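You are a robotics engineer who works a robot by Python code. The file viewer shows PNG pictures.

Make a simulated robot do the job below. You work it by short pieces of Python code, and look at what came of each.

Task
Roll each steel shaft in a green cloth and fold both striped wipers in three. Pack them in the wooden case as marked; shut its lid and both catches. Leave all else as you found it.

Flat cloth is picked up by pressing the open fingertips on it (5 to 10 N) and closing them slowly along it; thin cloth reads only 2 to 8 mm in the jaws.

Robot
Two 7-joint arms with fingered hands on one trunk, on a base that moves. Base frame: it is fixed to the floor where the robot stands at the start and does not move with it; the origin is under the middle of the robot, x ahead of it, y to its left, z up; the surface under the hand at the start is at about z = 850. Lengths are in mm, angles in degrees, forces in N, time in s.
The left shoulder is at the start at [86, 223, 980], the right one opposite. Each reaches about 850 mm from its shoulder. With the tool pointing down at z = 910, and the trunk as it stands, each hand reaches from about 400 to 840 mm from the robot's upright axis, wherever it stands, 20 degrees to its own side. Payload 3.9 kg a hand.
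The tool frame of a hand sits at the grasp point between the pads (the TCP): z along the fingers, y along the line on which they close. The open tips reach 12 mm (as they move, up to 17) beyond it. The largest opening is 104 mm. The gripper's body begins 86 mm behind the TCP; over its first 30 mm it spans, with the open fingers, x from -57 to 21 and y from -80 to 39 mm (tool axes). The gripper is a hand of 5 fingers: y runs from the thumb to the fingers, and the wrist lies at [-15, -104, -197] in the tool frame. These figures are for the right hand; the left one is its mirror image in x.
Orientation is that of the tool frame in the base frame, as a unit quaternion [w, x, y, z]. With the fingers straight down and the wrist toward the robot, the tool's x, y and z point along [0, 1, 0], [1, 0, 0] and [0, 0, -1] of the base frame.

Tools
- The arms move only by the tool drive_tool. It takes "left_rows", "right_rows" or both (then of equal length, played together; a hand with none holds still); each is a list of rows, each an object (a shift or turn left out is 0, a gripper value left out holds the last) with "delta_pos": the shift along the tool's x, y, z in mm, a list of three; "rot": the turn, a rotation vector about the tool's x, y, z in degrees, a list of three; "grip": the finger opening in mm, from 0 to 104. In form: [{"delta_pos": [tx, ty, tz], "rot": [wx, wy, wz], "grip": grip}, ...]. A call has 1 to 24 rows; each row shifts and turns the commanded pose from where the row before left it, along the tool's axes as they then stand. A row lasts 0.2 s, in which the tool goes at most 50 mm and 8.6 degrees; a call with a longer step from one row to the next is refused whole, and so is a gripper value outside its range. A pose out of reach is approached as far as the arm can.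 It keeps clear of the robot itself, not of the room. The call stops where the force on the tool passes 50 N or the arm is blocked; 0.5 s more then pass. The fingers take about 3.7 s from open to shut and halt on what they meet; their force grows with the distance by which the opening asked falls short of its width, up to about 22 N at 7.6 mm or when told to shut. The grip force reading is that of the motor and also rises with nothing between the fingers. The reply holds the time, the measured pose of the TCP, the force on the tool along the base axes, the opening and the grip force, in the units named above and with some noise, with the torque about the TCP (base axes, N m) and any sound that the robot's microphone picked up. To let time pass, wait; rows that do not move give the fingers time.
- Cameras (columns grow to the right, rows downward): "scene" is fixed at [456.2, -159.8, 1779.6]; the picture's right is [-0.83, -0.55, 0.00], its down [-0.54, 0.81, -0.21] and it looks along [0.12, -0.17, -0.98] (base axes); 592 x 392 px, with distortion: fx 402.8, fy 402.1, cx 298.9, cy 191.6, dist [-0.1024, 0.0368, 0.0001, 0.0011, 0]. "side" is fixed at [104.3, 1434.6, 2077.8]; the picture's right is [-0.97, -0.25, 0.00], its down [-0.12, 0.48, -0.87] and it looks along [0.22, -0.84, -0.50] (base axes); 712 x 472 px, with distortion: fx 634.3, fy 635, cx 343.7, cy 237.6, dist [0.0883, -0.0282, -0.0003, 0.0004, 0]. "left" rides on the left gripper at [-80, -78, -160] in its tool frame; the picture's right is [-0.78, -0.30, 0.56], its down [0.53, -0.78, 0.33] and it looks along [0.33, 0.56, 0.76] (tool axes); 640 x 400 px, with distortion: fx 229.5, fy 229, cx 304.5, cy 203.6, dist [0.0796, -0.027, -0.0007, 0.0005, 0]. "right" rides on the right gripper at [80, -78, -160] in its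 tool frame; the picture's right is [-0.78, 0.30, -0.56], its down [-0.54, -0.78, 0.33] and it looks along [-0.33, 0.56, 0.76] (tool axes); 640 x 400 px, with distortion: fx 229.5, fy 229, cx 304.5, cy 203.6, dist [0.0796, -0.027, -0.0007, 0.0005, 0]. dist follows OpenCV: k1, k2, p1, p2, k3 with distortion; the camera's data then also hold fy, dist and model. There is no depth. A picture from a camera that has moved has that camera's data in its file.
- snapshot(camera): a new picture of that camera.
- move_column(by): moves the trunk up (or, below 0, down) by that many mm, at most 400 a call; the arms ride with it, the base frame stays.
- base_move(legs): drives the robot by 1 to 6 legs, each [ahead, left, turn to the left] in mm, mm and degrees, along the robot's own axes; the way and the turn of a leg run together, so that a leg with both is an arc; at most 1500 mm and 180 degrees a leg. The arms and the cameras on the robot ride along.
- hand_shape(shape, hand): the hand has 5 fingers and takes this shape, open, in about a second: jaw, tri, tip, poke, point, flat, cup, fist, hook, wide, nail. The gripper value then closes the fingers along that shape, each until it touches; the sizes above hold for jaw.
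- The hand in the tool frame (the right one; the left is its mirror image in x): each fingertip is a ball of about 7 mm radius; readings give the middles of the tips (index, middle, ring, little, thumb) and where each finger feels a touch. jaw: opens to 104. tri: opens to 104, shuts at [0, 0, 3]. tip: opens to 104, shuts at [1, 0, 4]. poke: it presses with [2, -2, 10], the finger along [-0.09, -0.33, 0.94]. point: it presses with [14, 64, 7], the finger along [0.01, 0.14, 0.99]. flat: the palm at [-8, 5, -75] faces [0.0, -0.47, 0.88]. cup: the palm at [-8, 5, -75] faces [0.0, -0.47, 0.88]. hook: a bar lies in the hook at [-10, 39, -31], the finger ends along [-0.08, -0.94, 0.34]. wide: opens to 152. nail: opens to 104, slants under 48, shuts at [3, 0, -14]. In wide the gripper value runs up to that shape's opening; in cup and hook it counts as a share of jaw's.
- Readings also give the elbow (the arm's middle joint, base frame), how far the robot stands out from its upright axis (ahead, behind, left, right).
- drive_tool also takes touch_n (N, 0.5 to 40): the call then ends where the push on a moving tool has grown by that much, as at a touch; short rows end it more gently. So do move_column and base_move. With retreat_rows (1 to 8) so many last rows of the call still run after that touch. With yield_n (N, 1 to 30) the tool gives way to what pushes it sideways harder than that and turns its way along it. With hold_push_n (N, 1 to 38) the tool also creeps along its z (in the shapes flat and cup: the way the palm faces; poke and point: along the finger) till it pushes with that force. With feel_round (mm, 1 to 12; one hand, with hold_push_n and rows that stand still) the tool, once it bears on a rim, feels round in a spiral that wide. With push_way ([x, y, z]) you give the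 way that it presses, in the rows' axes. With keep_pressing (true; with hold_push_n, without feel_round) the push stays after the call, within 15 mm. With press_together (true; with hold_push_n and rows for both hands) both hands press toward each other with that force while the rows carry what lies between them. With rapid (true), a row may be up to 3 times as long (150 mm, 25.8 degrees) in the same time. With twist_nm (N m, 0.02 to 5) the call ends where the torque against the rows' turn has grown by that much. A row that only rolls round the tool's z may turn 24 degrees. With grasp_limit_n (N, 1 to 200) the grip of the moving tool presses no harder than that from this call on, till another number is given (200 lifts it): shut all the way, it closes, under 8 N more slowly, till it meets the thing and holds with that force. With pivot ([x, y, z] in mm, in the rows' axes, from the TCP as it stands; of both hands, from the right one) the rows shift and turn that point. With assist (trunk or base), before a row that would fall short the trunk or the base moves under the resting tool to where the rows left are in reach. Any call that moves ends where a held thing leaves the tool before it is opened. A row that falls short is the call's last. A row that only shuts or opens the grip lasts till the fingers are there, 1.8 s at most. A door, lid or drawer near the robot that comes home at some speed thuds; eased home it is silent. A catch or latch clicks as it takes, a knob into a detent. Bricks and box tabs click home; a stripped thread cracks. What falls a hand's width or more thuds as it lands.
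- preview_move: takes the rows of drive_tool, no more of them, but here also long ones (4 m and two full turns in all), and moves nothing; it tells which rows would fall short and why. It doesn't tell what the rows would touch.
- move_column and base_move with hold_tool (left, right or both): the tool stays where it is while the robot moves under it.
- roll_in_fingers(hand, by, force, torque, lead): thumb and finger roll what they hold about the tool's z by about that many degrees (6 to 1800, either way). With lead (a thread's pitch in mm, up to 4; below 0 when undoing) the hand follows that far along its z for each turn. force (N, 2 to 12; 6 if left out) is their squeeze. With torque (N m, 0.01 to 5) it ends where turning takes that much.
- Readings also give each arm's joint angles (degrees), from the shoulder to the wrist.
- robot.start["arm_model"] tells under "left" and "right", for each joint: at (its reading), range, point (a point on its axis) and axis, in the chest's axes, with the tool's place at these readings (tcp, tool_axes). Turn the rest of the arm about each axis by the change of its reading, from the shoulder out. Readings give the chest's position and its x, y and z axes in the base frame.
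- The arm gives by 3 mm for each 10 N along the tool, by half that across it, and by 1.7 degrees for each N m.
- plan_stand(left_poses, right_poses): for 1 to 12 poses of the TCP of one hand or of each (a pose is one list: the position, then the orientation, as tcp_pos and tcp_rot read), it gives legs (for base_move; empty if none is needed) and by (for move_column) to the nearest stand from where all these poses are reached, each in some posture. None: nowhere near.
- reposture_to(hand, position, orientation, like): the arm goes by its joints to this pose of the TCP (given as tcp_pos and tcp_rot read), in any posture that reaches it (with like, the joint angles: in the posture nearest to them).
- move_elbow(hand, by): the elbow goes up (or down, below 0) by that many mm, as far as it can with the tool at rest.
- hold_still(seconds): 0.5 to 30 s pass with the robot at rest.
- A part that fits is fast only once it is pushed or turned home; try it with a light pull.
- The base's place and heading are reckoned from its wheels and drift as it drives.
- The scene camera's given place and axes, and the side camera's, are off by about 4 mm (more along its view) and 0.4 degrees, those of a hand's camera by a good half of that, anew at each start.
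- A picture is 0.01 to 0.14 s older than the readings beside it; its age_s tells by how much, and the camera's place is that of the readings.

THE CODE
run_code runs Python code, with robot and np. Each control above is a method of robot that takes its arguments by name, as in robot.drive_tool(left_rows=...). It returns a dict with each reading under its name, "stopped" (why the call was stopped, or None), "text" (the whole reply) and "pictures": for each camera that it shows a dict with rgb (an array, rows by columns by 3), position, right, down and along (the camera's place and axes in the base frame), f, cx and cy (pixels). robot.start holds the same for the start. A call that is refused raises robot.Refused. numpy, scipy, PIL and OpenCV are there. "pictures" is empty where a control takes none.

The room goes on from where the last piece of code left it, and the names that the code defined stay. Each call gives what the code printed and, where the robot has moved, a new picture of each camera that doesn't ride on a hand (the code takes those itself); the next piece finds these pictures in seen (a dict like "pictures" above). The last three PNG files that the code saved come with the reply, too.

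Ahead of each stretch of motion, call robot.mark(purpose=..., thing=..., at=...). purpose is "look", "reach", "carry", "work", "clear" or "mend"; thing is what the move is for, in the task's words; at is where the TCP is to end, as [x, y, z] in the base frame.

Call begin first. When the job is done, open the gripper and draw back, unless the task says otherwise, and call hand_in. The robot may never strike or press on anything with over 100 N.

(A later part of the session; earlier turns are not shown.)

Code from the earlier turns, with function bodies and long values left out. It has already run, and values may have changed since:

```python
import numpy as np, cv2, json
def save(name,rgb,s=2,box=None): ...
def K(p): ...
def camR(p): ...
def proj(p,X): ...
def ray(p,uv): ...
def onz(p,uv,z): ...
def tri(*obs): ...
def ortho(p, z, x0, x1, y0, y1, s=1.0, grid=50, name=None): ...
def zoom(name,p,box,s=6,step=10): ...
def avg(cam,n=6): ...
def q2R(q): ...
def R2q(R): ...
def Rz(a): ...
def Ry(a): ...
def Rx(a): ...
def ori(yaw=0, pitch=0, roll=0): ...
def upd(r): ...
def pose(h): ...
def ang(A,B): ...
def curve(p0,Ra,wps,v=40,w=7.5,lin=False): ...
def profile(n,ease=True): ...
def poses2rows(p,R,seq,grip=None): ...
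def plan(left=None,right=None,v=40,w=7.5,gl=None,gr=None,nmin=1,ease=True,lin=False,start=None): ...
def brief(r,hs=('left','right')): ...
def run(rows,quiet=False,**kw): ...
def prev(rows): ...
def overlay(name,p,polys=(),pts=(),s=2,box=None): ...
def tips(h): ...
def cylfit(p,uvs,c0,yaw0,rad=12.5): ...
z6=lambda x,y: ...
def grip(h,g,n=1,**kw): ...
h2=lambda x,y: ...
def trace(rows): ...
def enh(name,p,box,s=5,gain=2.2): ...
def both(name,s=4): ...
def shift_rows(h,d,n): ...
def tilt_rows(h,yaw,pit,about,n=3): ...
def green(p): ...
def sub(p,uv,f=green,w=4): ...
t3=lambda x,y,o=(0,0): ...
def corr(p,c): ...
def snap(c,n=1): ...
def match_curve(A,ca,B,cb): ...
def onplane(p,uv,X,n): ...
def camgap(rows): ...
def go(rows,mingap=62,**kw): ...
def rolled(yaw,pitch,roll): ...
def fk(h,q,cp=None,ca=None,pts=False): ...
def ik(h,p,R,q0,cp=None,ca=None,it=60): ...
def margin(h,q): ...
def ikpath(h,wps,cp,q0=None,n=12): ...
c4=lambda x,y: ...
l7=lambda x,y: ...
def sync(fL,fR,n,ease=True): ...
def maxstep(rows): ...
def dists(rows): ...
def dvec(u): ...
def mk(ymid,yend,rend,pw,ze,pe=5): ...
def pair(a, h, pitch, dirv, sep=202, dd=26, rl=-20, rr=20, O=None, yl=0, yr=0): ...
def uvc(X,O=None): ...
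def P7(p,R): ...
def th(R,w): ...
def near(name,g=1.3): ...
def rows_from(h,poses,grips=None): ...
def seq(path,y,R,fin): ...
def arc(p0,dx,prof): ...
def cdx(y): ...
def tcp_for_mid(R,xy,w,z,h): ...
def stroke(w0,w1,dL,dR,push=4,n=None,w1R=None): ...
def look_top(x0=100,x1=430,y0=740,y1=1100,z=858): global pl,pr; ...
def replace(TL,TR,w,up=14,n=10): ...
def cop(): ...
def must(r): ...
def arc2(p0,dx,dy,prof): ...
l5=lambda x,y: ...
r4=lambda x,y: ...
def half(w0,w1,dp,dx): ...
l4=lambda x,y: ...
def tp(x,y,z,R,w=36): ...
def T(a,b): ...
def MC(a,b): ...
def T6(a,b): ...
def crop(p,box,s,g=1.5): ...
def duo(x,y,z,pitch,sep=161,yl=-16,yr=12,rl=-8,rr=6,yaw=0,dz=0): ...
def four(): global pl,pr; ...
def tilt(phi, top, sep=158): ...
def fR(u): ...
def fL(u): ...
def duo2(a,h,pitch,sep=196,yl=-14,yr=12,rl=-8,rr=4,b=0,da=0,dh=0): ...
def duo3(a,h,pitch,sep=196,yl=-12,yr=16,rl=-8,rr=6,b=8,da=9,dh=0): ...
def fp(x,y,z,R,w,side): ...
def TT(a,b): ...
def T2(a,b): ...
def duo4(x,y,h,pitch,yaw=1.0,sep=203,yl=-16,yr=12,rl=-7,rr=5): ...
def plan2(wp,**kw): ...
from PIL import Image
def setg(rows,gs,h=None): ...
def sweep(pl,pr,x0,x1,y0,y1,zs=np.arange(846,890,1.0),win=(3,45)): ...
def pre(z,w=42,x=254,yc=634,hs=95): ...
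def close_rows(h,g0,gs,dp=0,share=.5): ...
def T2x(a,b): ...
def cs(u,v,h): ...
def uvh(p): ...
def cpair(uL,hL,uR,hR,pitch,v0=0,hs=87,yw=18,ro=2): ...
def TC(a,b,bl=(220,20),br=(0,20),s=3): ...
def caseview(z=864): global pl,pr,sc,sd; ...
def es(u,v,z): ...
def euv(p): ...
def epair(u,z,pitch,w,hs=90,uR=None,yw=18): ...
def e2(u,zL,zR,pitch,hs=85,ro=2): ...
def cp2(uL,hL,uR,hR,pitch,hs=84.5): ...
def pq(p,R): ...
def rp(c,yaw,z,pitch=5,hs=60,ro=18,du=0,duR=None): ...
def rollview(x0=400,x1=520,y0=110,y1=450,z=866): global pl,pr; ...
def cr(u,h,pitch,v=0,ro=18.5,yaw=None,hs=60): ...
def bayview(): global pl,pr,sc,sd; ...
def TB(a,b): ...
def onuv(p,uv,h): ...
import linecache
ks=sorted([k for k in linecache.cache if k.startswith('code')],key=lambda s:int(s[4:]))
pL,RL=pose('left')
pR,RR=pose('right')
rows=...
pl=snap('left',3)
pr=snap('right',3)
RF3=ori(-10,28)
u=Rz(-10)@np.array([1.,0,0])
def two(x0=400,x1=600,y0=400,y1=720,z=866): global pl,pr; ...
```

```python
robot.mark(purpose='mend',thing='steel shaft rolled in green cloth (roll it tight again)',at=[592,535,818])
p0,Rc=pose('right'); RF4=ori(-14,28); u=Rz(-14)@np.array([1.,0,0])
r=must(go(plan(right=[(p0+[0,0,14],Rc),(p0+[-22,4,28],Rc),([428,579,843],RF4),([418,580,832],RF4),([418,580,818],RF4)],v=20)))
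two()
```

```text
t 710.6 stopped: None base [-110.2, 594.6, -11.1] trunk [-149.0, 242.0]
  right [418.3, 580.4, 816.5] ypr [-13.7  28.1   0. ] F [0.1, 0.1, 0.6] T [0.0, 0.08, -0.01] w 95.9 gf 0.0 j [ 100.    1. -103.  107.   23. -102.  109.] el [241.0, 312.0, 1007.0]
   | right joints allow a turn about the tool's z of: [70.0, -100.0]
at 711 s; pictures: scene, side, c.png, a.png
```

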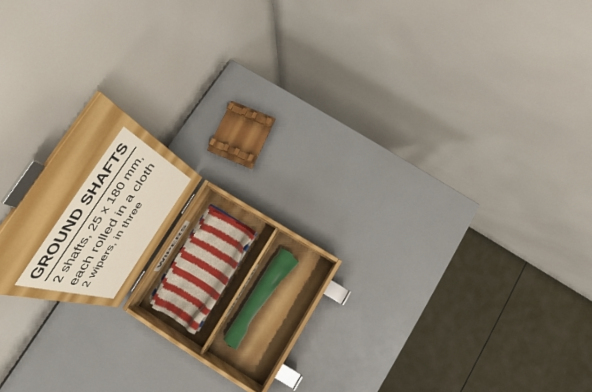

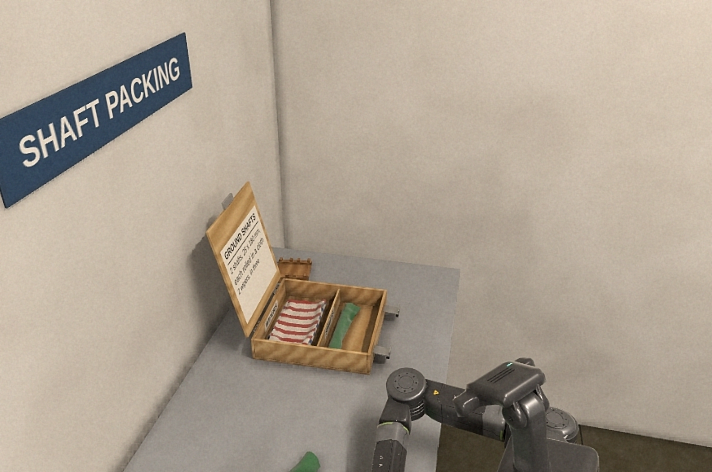

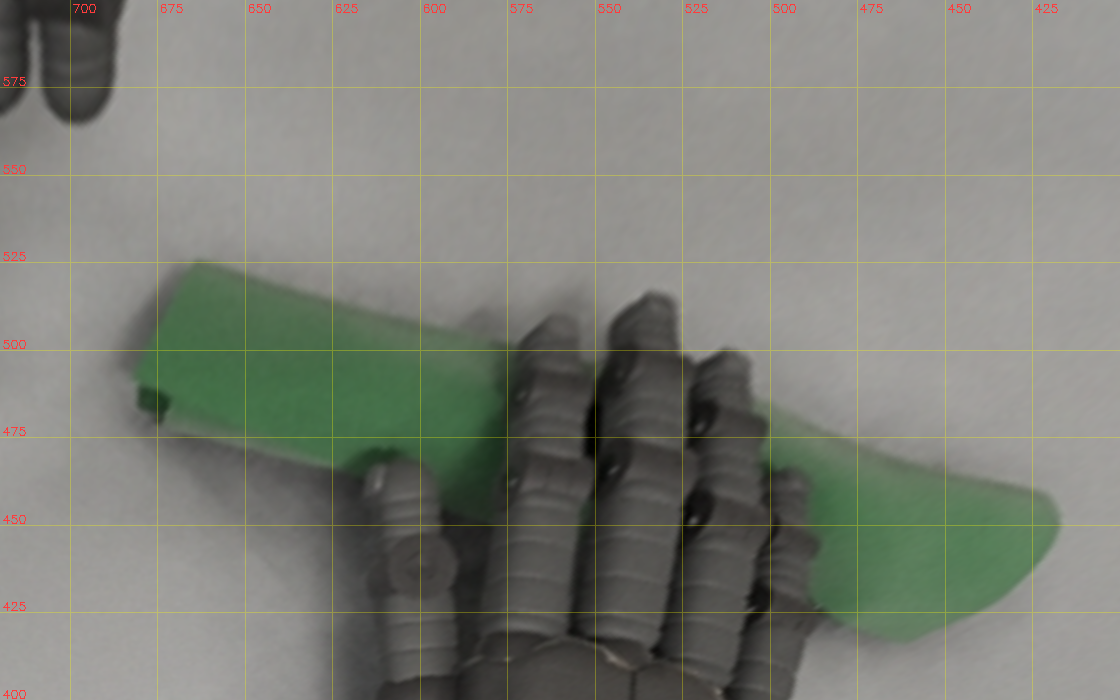

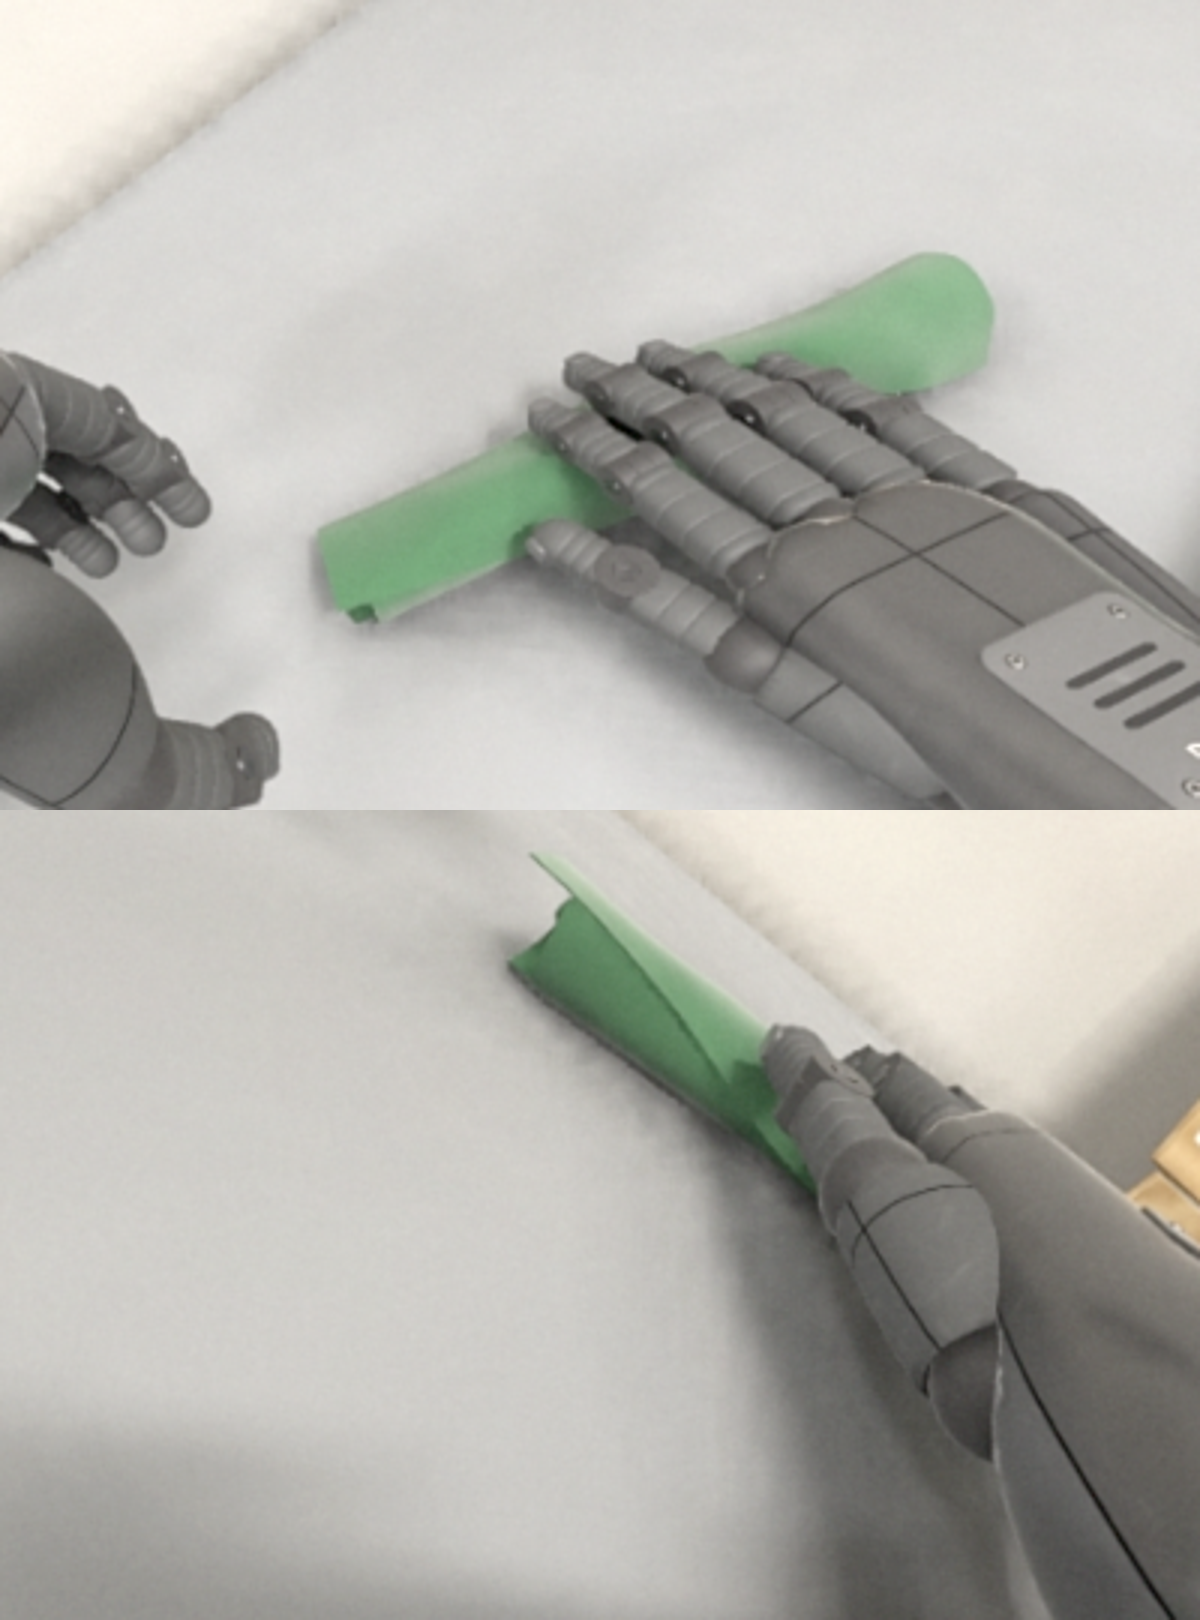

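```python
robot.mark(purpose='mend',thing='steel shaft rolled in green cloth (roll it tight again)',at=[585,539,818])
r=run({'right_rows':shift_rows('right',[0,0,-1.5],1)+[{}]+shift_rows('right',4*u,1)+shift_rows('right',160*u+[0,0,2],20)+shift_rows('right',4*u,1)},hold_push_n=3.6)
two(450,650,380,700)
```

```text
t 715.9 stopped: None base [-110.2, 594.5, -11.1] trunk [-149.0, 242.0]
  right [581.4, 539.5, 819.5] ypr [-13.9  28.3   0.5] F [-0.1, 0.1, 4.8] T [0.14, 0.06, -0.01] w 0.0 gf 0.1 j [ 98.   1. -99.  74.  22. -73.  94.] el [240.0, 312.0, 996.0]
   | right joints allow a turn about the tool's z of: [60.0, -60.0]
at 716 s; pictures: scene, side, c.png, a.png
```

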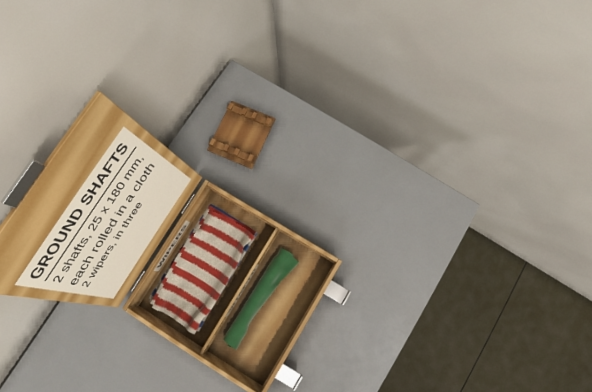

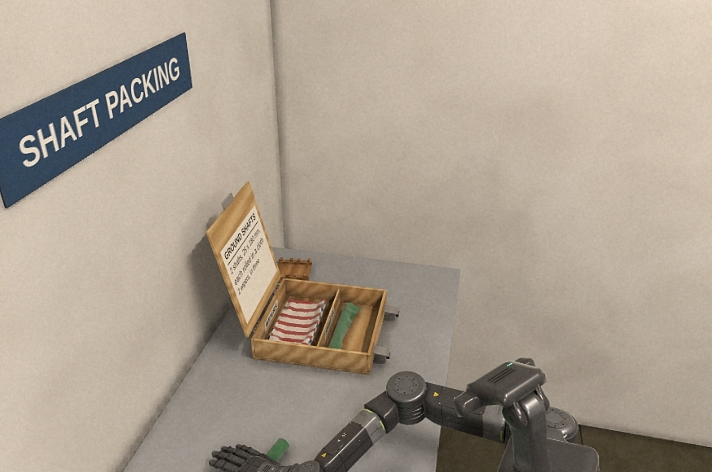

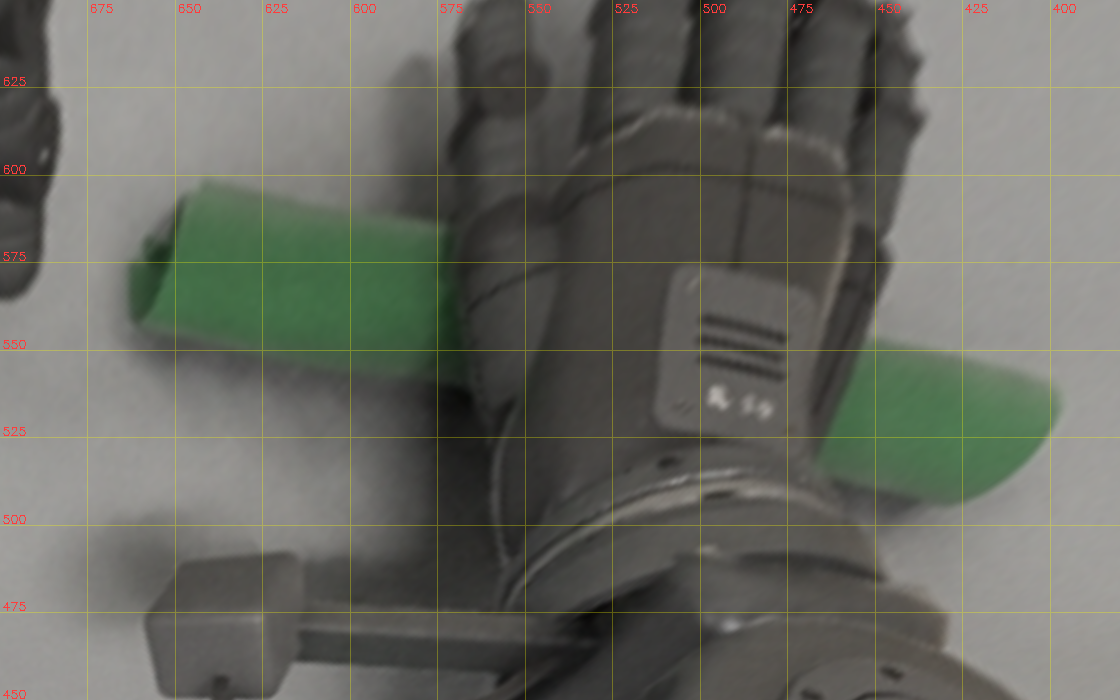

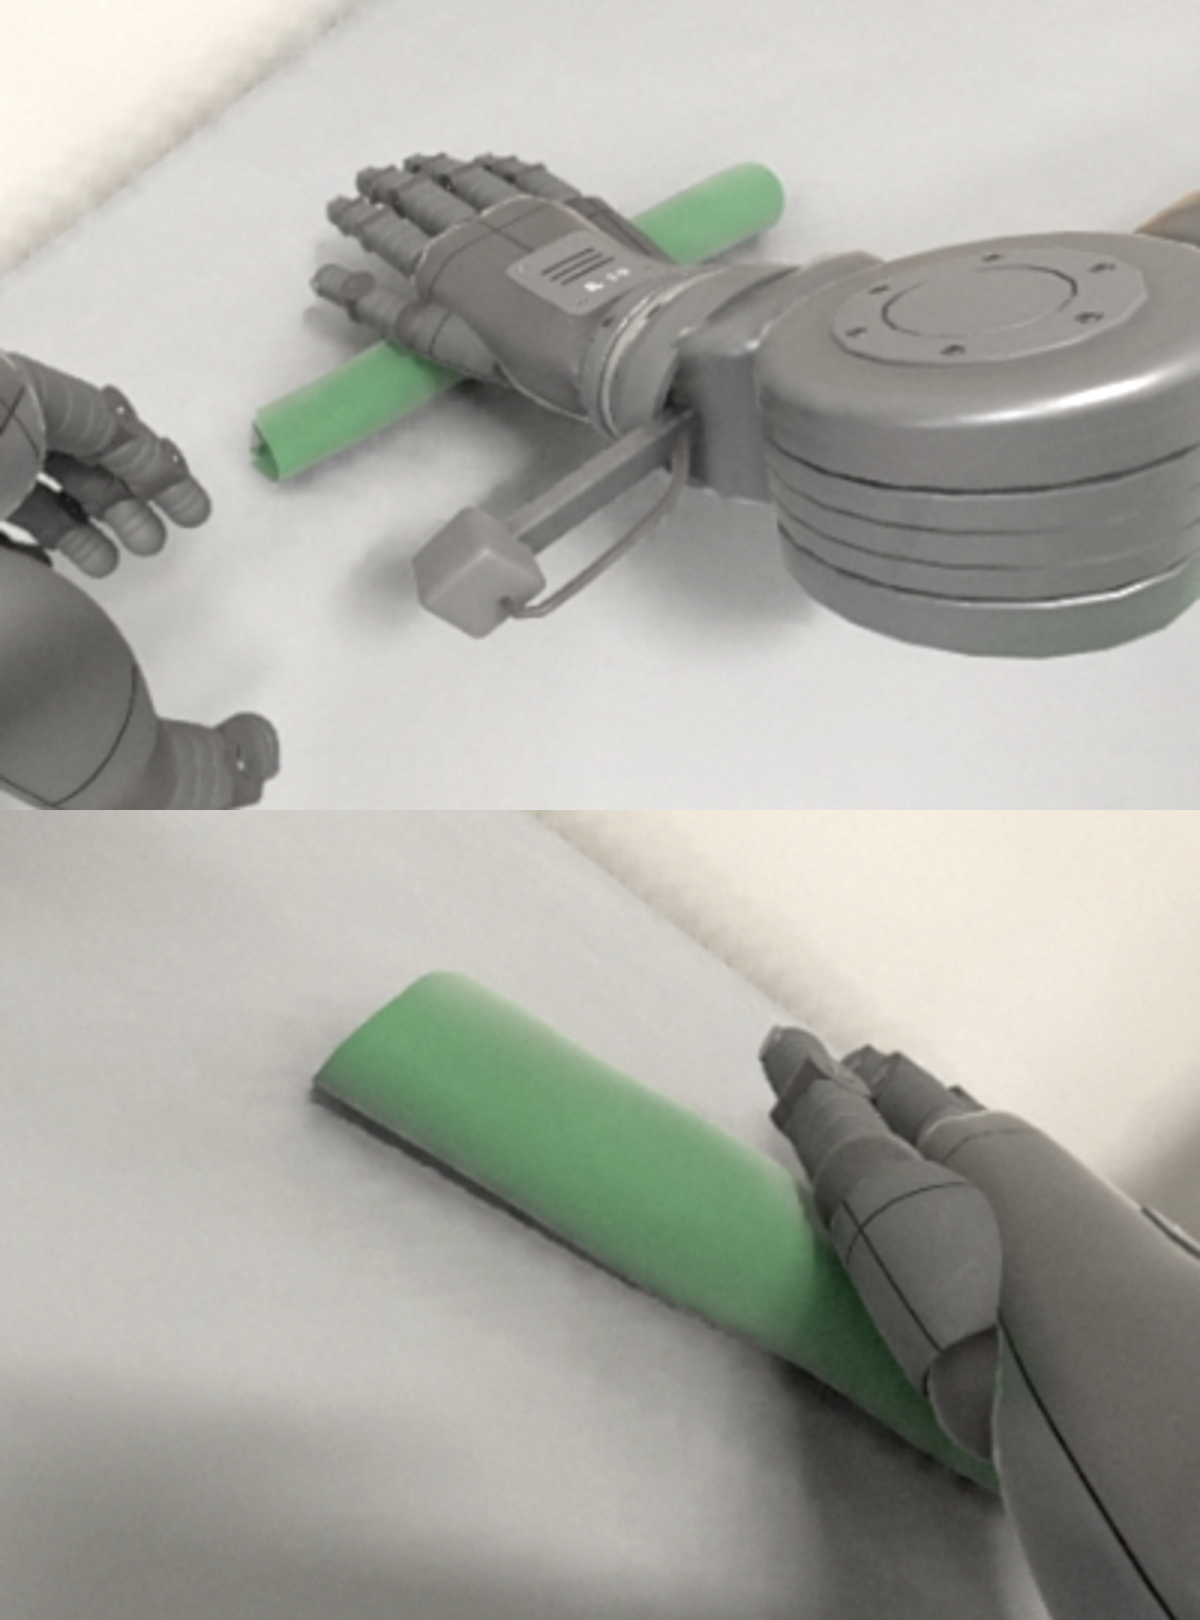

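```python
def rq(c,yaw,z,pitch=4,hs=66,ro=12.5,yi=6,du=0):
    c=np.array([c[0],c[1],z],float); Rm=Rz(yaw)
    return (c+Rm@np.array([du,hs,0]),ori(yaw-yi,pitch,-ro)),(c+Rm@np.array([du,-hs,0]),ori(yaw+yi,pitch,ro))
cB=(559,533); yB=-12
a=rq(cB,yB,930,hs=67)
p0,Rc=pose('right'); pL,RL=pose('left')
robot.mark(purpose='reach',thing='steel shaft rolled in green cloth',at=[545,468,930])
rows=plan(right=[(p0+[0,0,25],Rc),([570,505,895],ori(-11,21,4)),a[1]],left=[([505,715,952],RL),([550,660,945],ori(-18,4,-15)),a[0]],v=26,w=5)
print(camgap(rows)); print(robot.preview_move(**rows)['text'])
```

```text
[213, 191, 161, 137, 116, 97, 83, 73, 68, 66]
every row is in reach
left fingertips at the last pose, as now bent (base frame): [[604.0, 580.0, 930.0], [609.0, 596.0, 926.0], [615.0, 613.0, 926.0], [622.0, 629.0, 935.0], [539.0, 609.0, 924.0]]
right fingertips at the last pose, as now bent (base frame): [[639.0, 465.0, 962.0], [647.0, 442.0, 952.0], [637.0, 422.0, 951.0], [611.0, 399.0, 957.0], [600.0, 493.0, 986.0]]
at 716 s; pictures: scene, side
```

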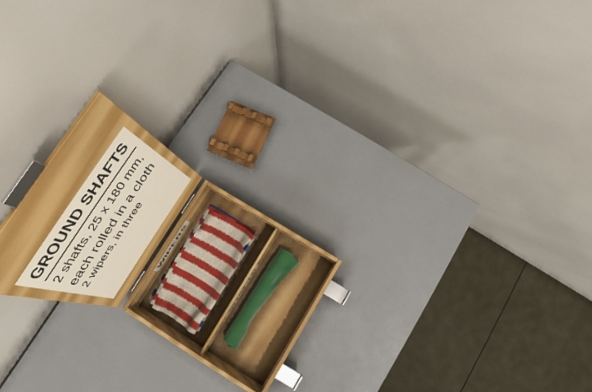

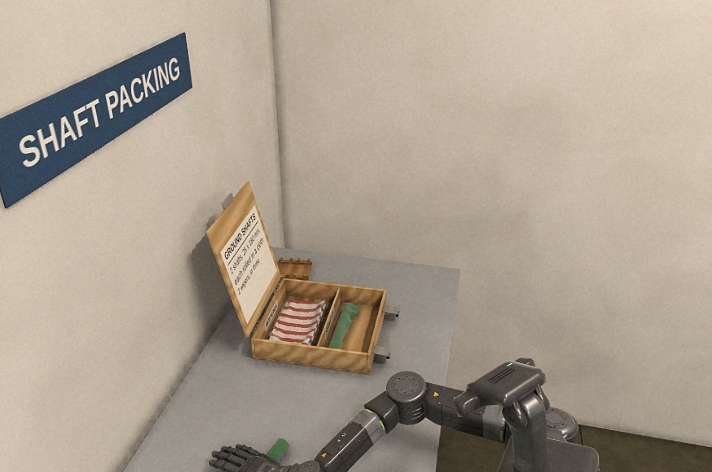

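```python
r=must(go(rows))
r=upd(robot.hand_shape(shape='jaw',hand='right'))
rollview(490,630,380,690,866)
```

```text
t 718.7 stopped: None base [-110.2, 594.6, -11.1] trunk [-149.0, 242.0]
  left [573.1, 597.3, 929.7] ypr [-18.3   4.  -12.3] F [0.3, -0.2, -0.2] T [0.01, 0.03, 0.02] w 54.1 gf 0.2 j [ 110.   38.  -86.   84. -103.   61. -133.] el [300.0, 929.0, 1062.0]
  right [544.6, 467.9, 928.0] ypr [-6.3  4.  12.2] F [0.4, 0.1, 0.1] T [-0.02, 0.05, -0.01] w 0.0 gf 0.1 j [107.  19. -81.  78.  64. -69.  62.] el [208.0, 215.0, 1051.0]
   | left joints allow a turn about the tool's z of: [20.0, -110.0]
   | right joints allow a turn about the tool's z of: [80.0, -90.0]
at 720 s; pictures: scene, side, c.png, a.png
```

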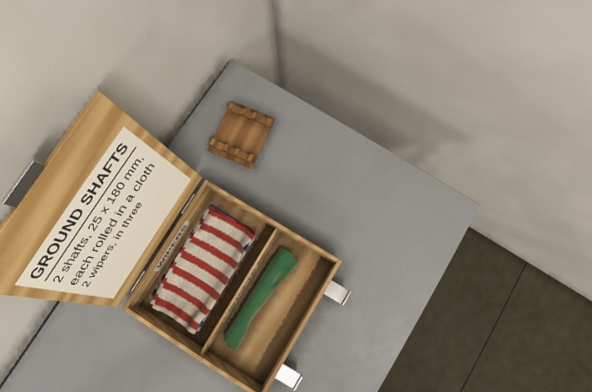

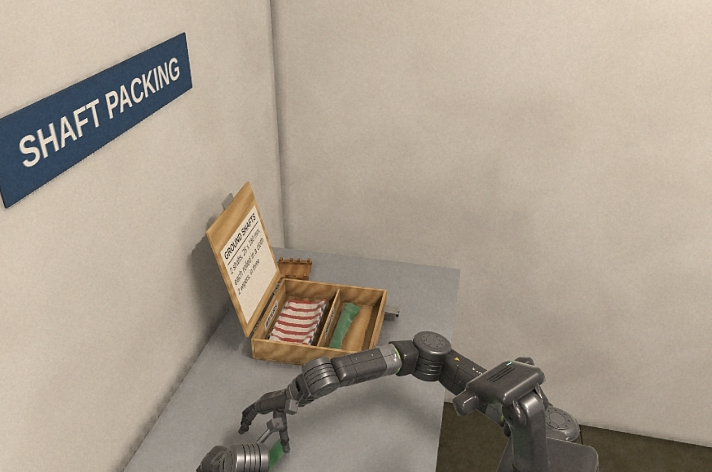

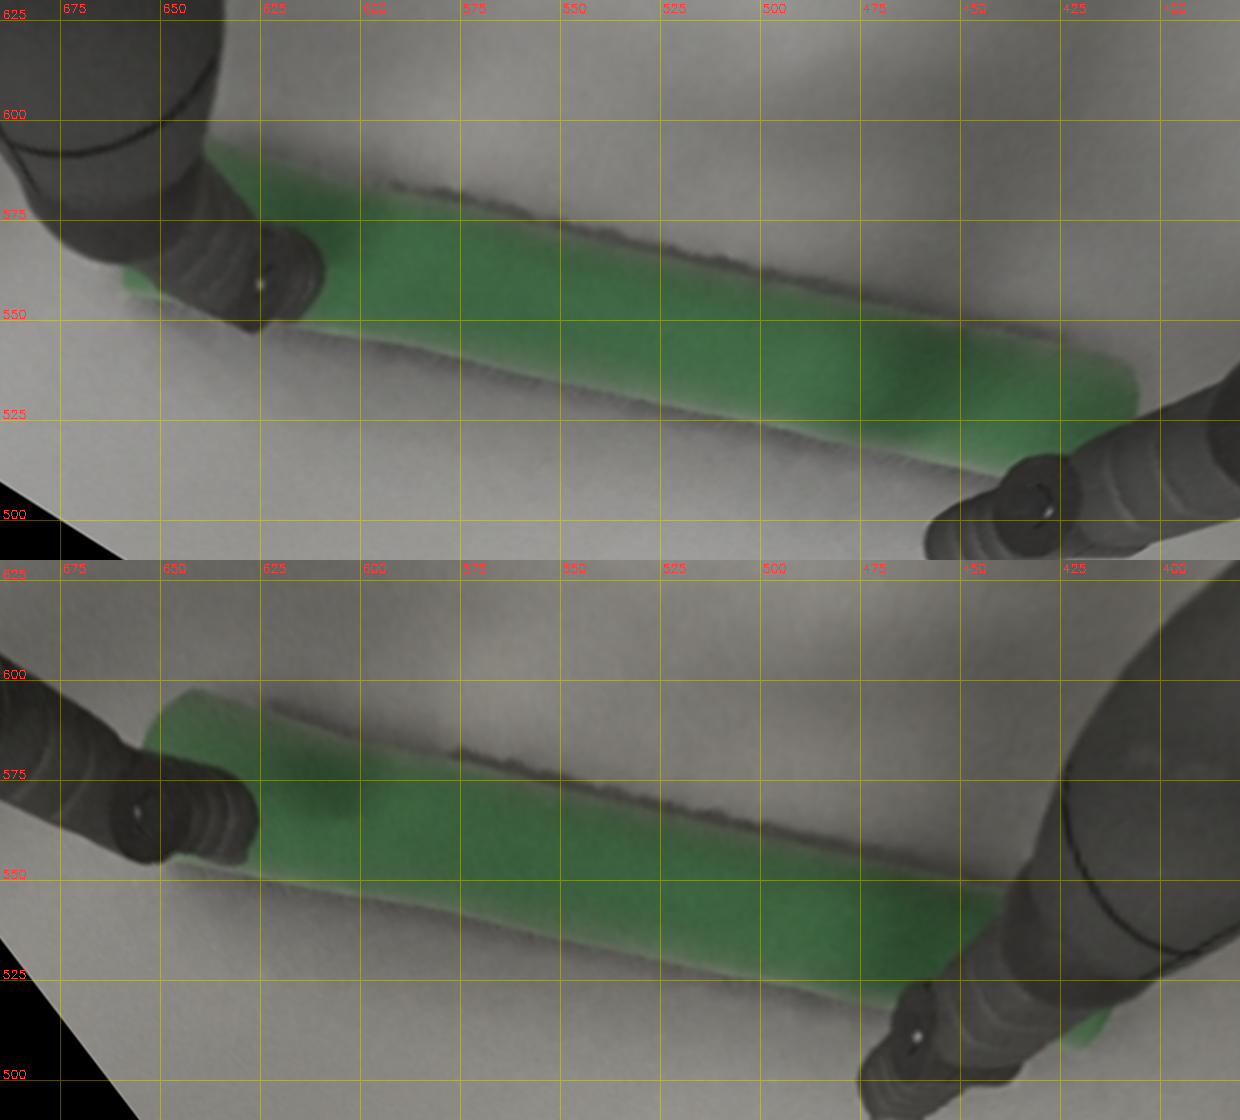

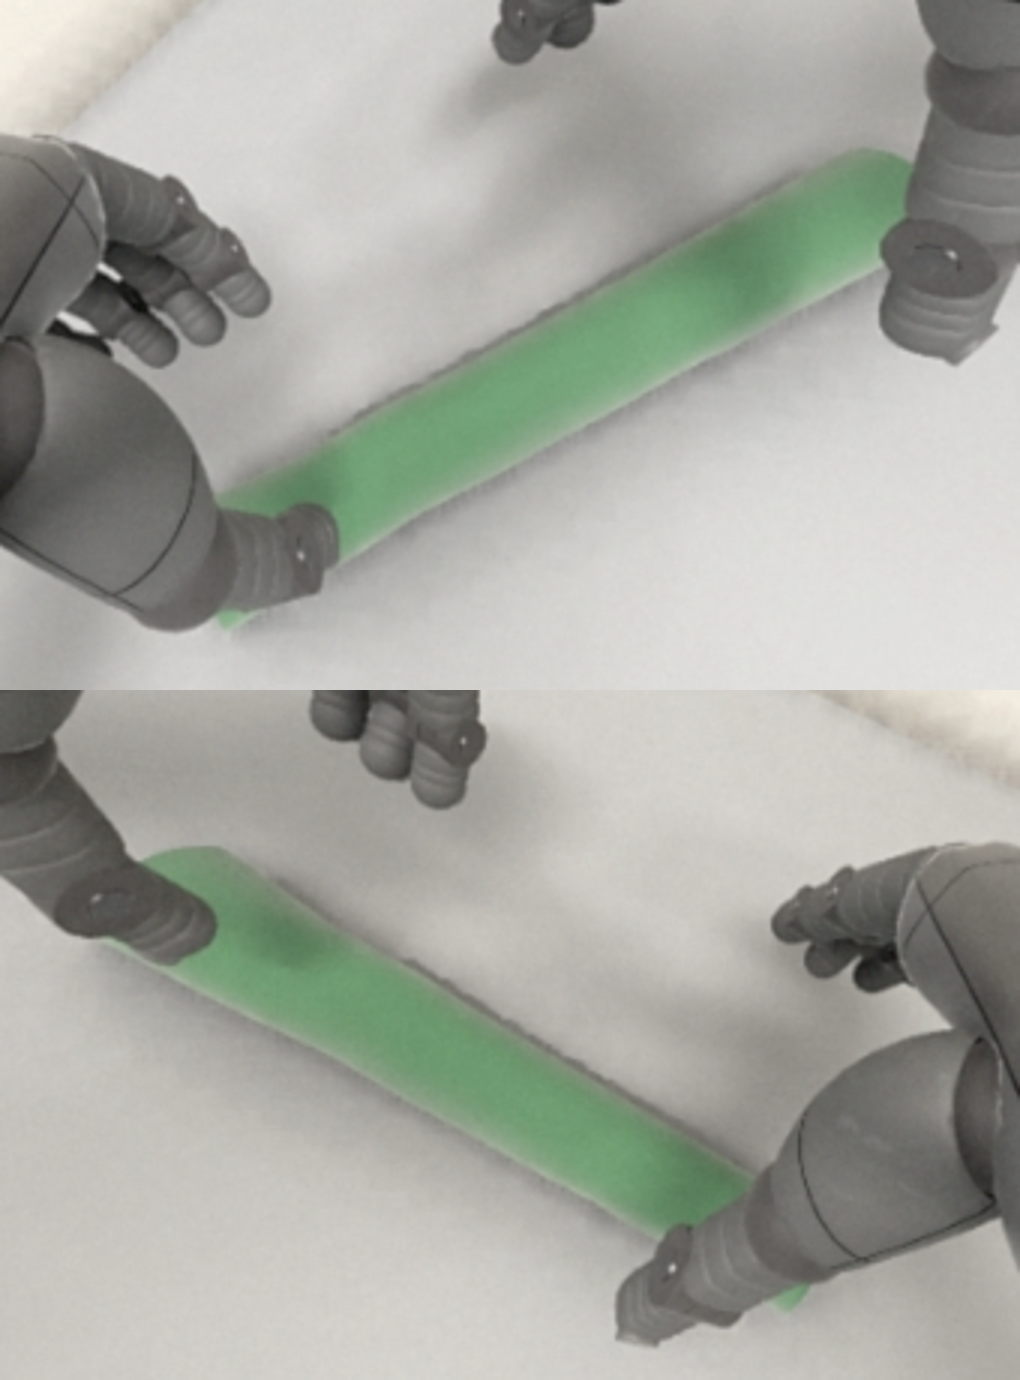

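```python
cB=(551,531); yB=-12.7
robot.mark(purpose='reach',thing='steel shaft rolled in green cloth',at=[537,467,866])
rows=plan2([rq(cB,yB,896,hs=66.5),rq(cB,yB,867.5,hs=66)],v=9,gl=48,gr=48,nmin=10)
print(len(rows['left_rows']),camgap(rows))
r=go(rows,touch_n=4)
print(tips('left').round(1),tips('right').round(1))
rollview(490,630,380,690,866)
```

```text
10 [63, 63, 64, 64, 65, 65, 64, 64, 64, 64]
t 722.9 stopped: None base [-110.2, 594.6, -11.1] trunk [-149.0, 242.0]
  left [565.5, 595.5, 868.2] ypr [-18.3   4.  -12.3] F [0.1, -0.3, 0.2] T [0.05, 0.04, 0.04] w 47.6 gf 0.0 j [ 106.   39.  -90.   88. -109.   55. -128.] el [299.0, 937.0, 1038.0]
  right [536.8, 466.4, 867.8] ypr [-6.3  3.7 12.4] F [0.2, 0.4, 0.1] T [-0.08, 0.03, -0.04] w 47.8 gf 0.2 j [102.  21. -84.  83.  59. -65.  66.] el [204.0, 203.0, 1022.0]
   | left joints allow a turn about the tool's z of: [20.0, -120.0]
   | right joints allow a turn about the tool's z of: [90.0, -100.0]
[[593.3 578.3 868.2]
 [598.9 595.2 864. ]
 [604.8 611.4 865.1]
 [610.5 627.5 872.7]
 [535.3 604.5 862.8]] [[567.9 469.5 867.5]
 [567.2 453.  863.7]
 [565.9 436.2 864. ]
 [564.5 419.2 872.4]
 [505.1 470.4 862. ]]
at 723 s; pictures: scene, side, c.png, a.png
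```

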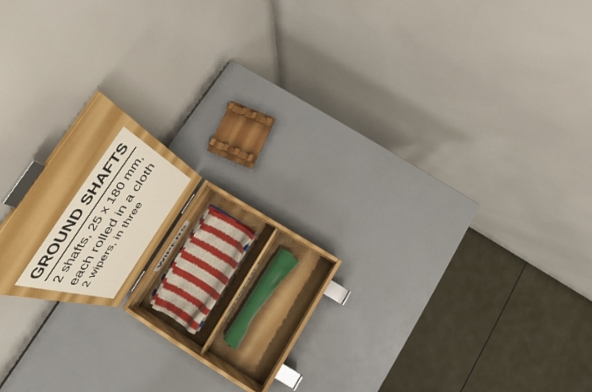

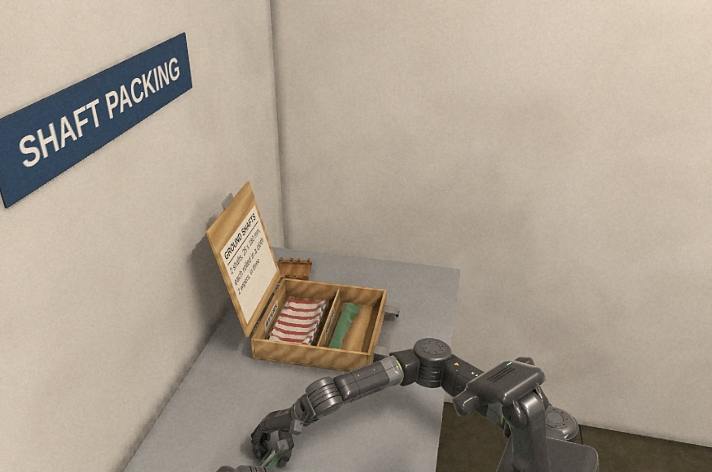

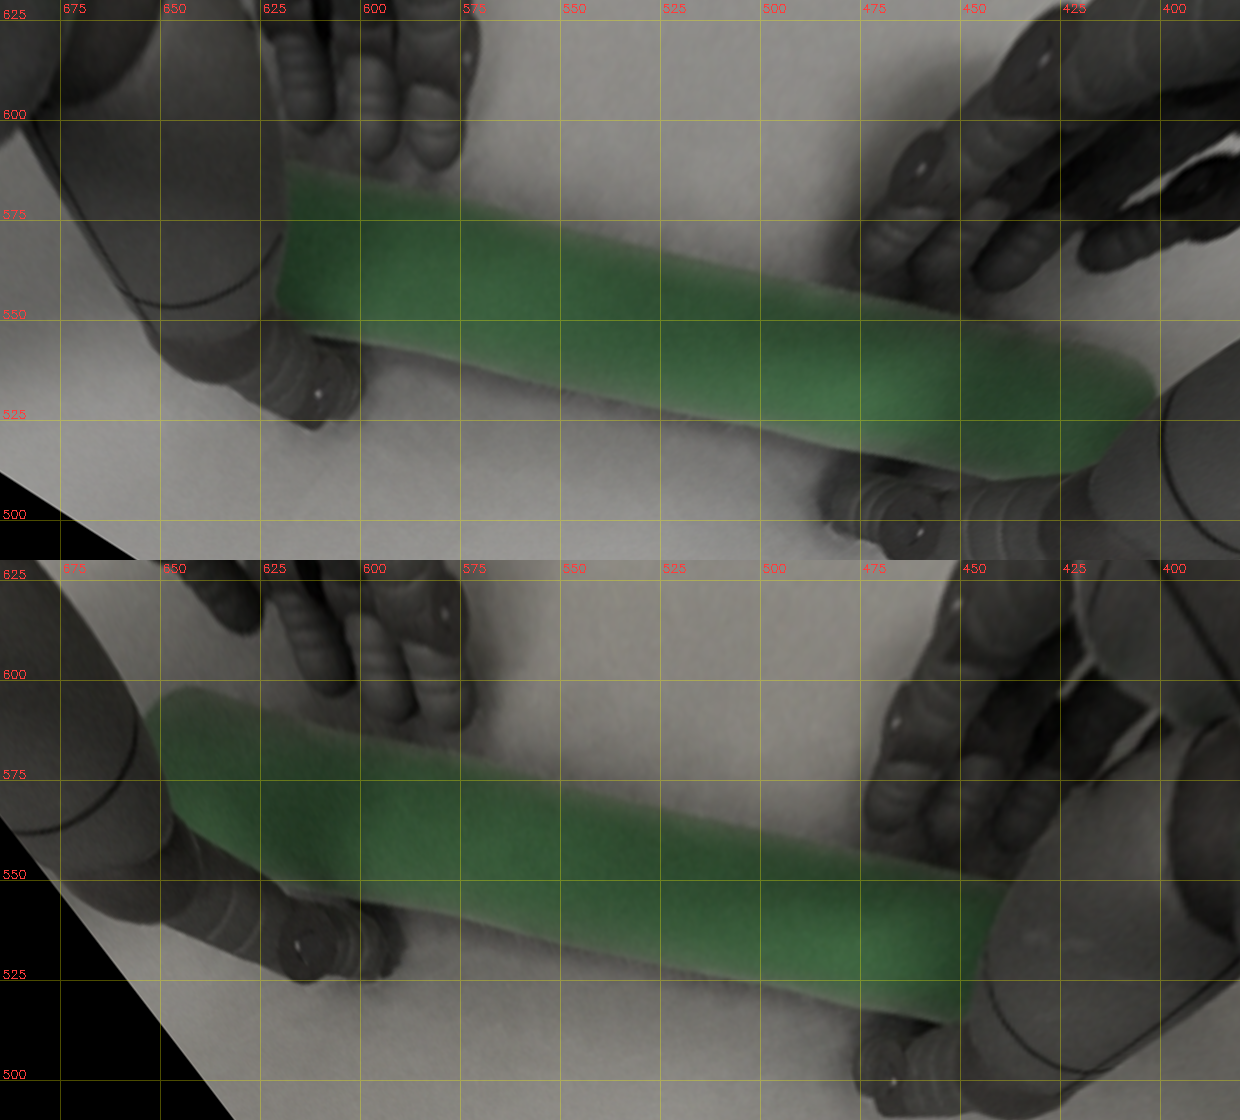

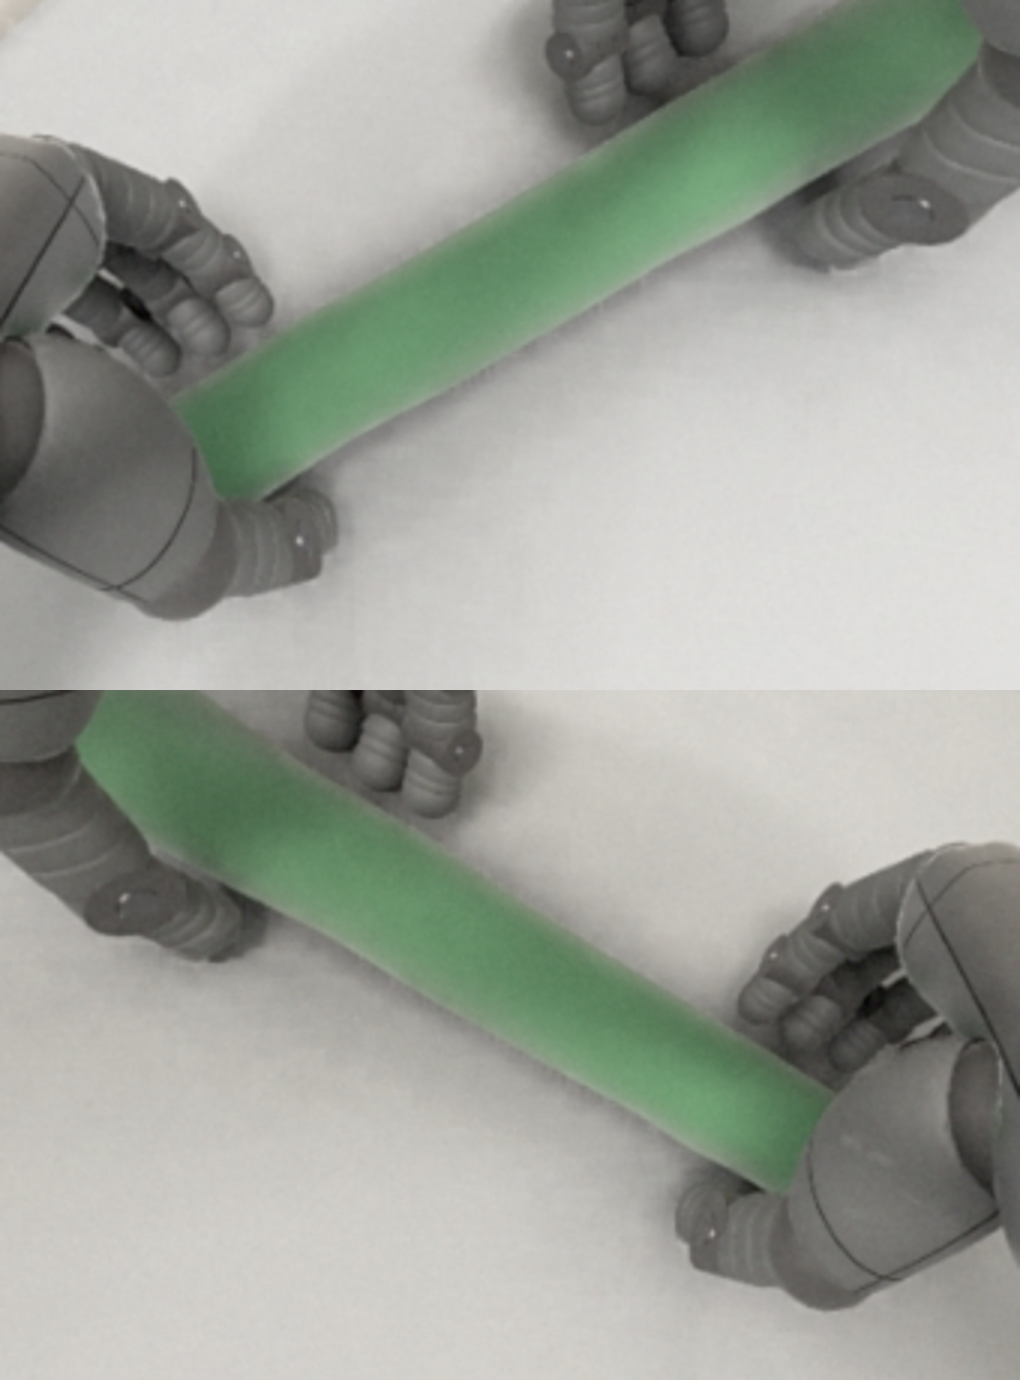

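```python
robot.mark(purpose='reach',thing='steel shaft rolled in green cloth',at=[537,467,863])
rows=plan2([rq(cB,yB,862.5,hs=66,pitch=2.5)],nmin=4,ease=False); setg(rows,[44,None,40,None])
r=go(rows,touch_n=3)
print(tips('left').round(1),tips('right').round(1))
```

```text
t 724.6 stopped: stopped in row 4 (left hand): the force on the tool changed by as much as was asked; the commanded pose now lies on the row's line, as far along as the tool got base [-110.1, 594.6, -11.1] trunk [-149.0, 242.0]
  left [564.9, 595.3, 864.0] ypr [-18.8   2.5 -12.9] F [0.3, -0.3, 1.5] T [0.01, 0.0, 0.0] w 40.2 gf 0.0 j [ 105.   39.  -89.   86. -107.   55. -130.] el [300.0, 935.0, 1036.0]
  right [537.0, 466.8, 864.2] ypr [-7.1  2.6 12.7] F [0.8, 0.2, 1.3] T [-0.04, 0.01, 0.02] w 40.9 gf 0.2 j [102.  21. -84.  82.  60. -65.  66.] el [205.0, 206.0, 1020.0]
   | left_touch: [-, [15.1, 26.0, 11.9], -, -, -]
   | right_touch: [-, -, [-31.7, 27.0, 8.0], -, -]
   | left joints allow a turn about the tool's z of: [20.0, -110.0]
   | right joints allow a turn about the tool's z of: [90.0, -100.0]
[[588.4 580.7 862. ]
 [594.1 595.8 858.9]
 [600.2 611.  859. ]
 [607.6 626.8 867.7]
 [538.3 603.4 859.6]] [[564.8 470.1 862.9]
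 [562.8 453.  860. ]
 [561.7 437.6 859. ]
 [561.3 419.3 867.8]
 [509.  470.6 859.9]]
at 725 s; pictures: scene, side
```

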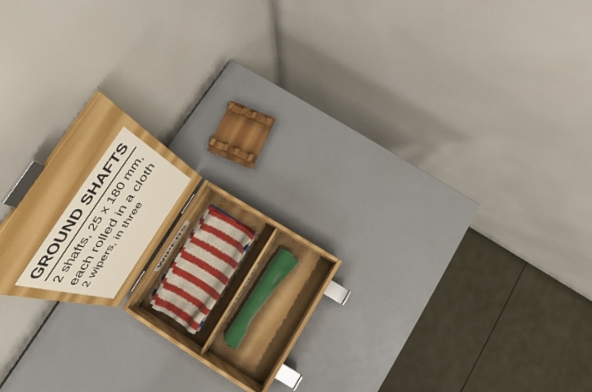

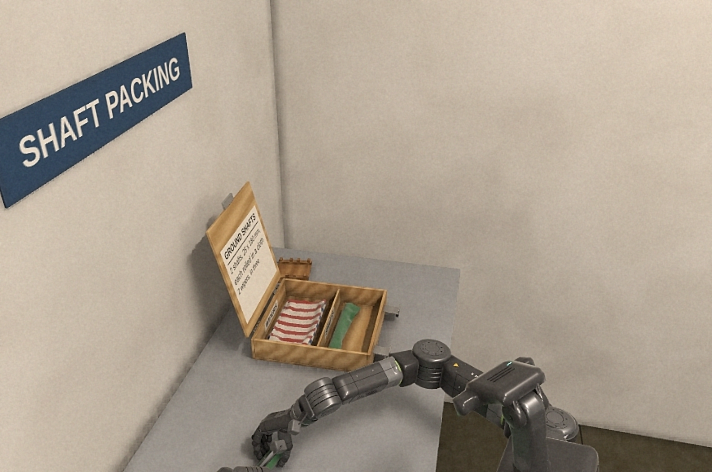

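```python
rows={k:[{'grip':float(g)} for g in (35,30,24,12,0)] for k in('left_rows','right_rows')}
r=run(rows,grasp_limit_n=200)
print(tips('left').round(1),tips('right').round(1))
rollview(490,630,380,690,866)
```

```text
t 726.5 stopped: None base [-110.1, 594.6, -11.1] trunk [-149.0, 242.0]
  left [565.6, 595.1, 864.3] ypr [-18.8   2.6 -12.7] F [1.7, -0.1, 2.0] T [0.1, -0.09, -0.01] w 24.2 gf 22.1 j [ 105.   39.  -90.   86. -107.   56. -130.] el [300.0, 934.0, 1036.0]
  right [536.8, 466.6, 864.4] ypr [-7.   3.  12.2] F [0.6, 0.8, 1.6] T [-0.07, 0.03, -0.03] w 27.8 gf 15.6 j [102.  21. -84.  82.  59. -66.  66.] el [205.0, 206.0, 1021.0]
   | left_mean force: [0.78, 0.24, 1.46]
   | left_touch: [-, -, [31.5, 15.0, 8.2], -, -]
   | right_mean force: [0.45, -0.11, 1.12]
   | right_touch: [-, -, [-31.8, 16.3, 7.7], -, -]
   | left joints allow a turn about the tool's z of: [20.0, -110.0]
   | right joints allow a turn about the tool's z of: [90.0, -100.0]
[[584.7 581.9 862.6]
 [587.6 597.9 859.2]
 [590.4 613.7 858.4]
 [596.4 631.9 867.4]
 [549.3 599.7 860.8]] [[559.9 470.3 863. ]
 [554.7 454.3 860.2]
 [551.  439.3 858.4]
 [547.8 421.2 868. ]
 [518.4 470.6 861.8]]
at 726 s; pictures: scene, side, c.png, a.png
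```

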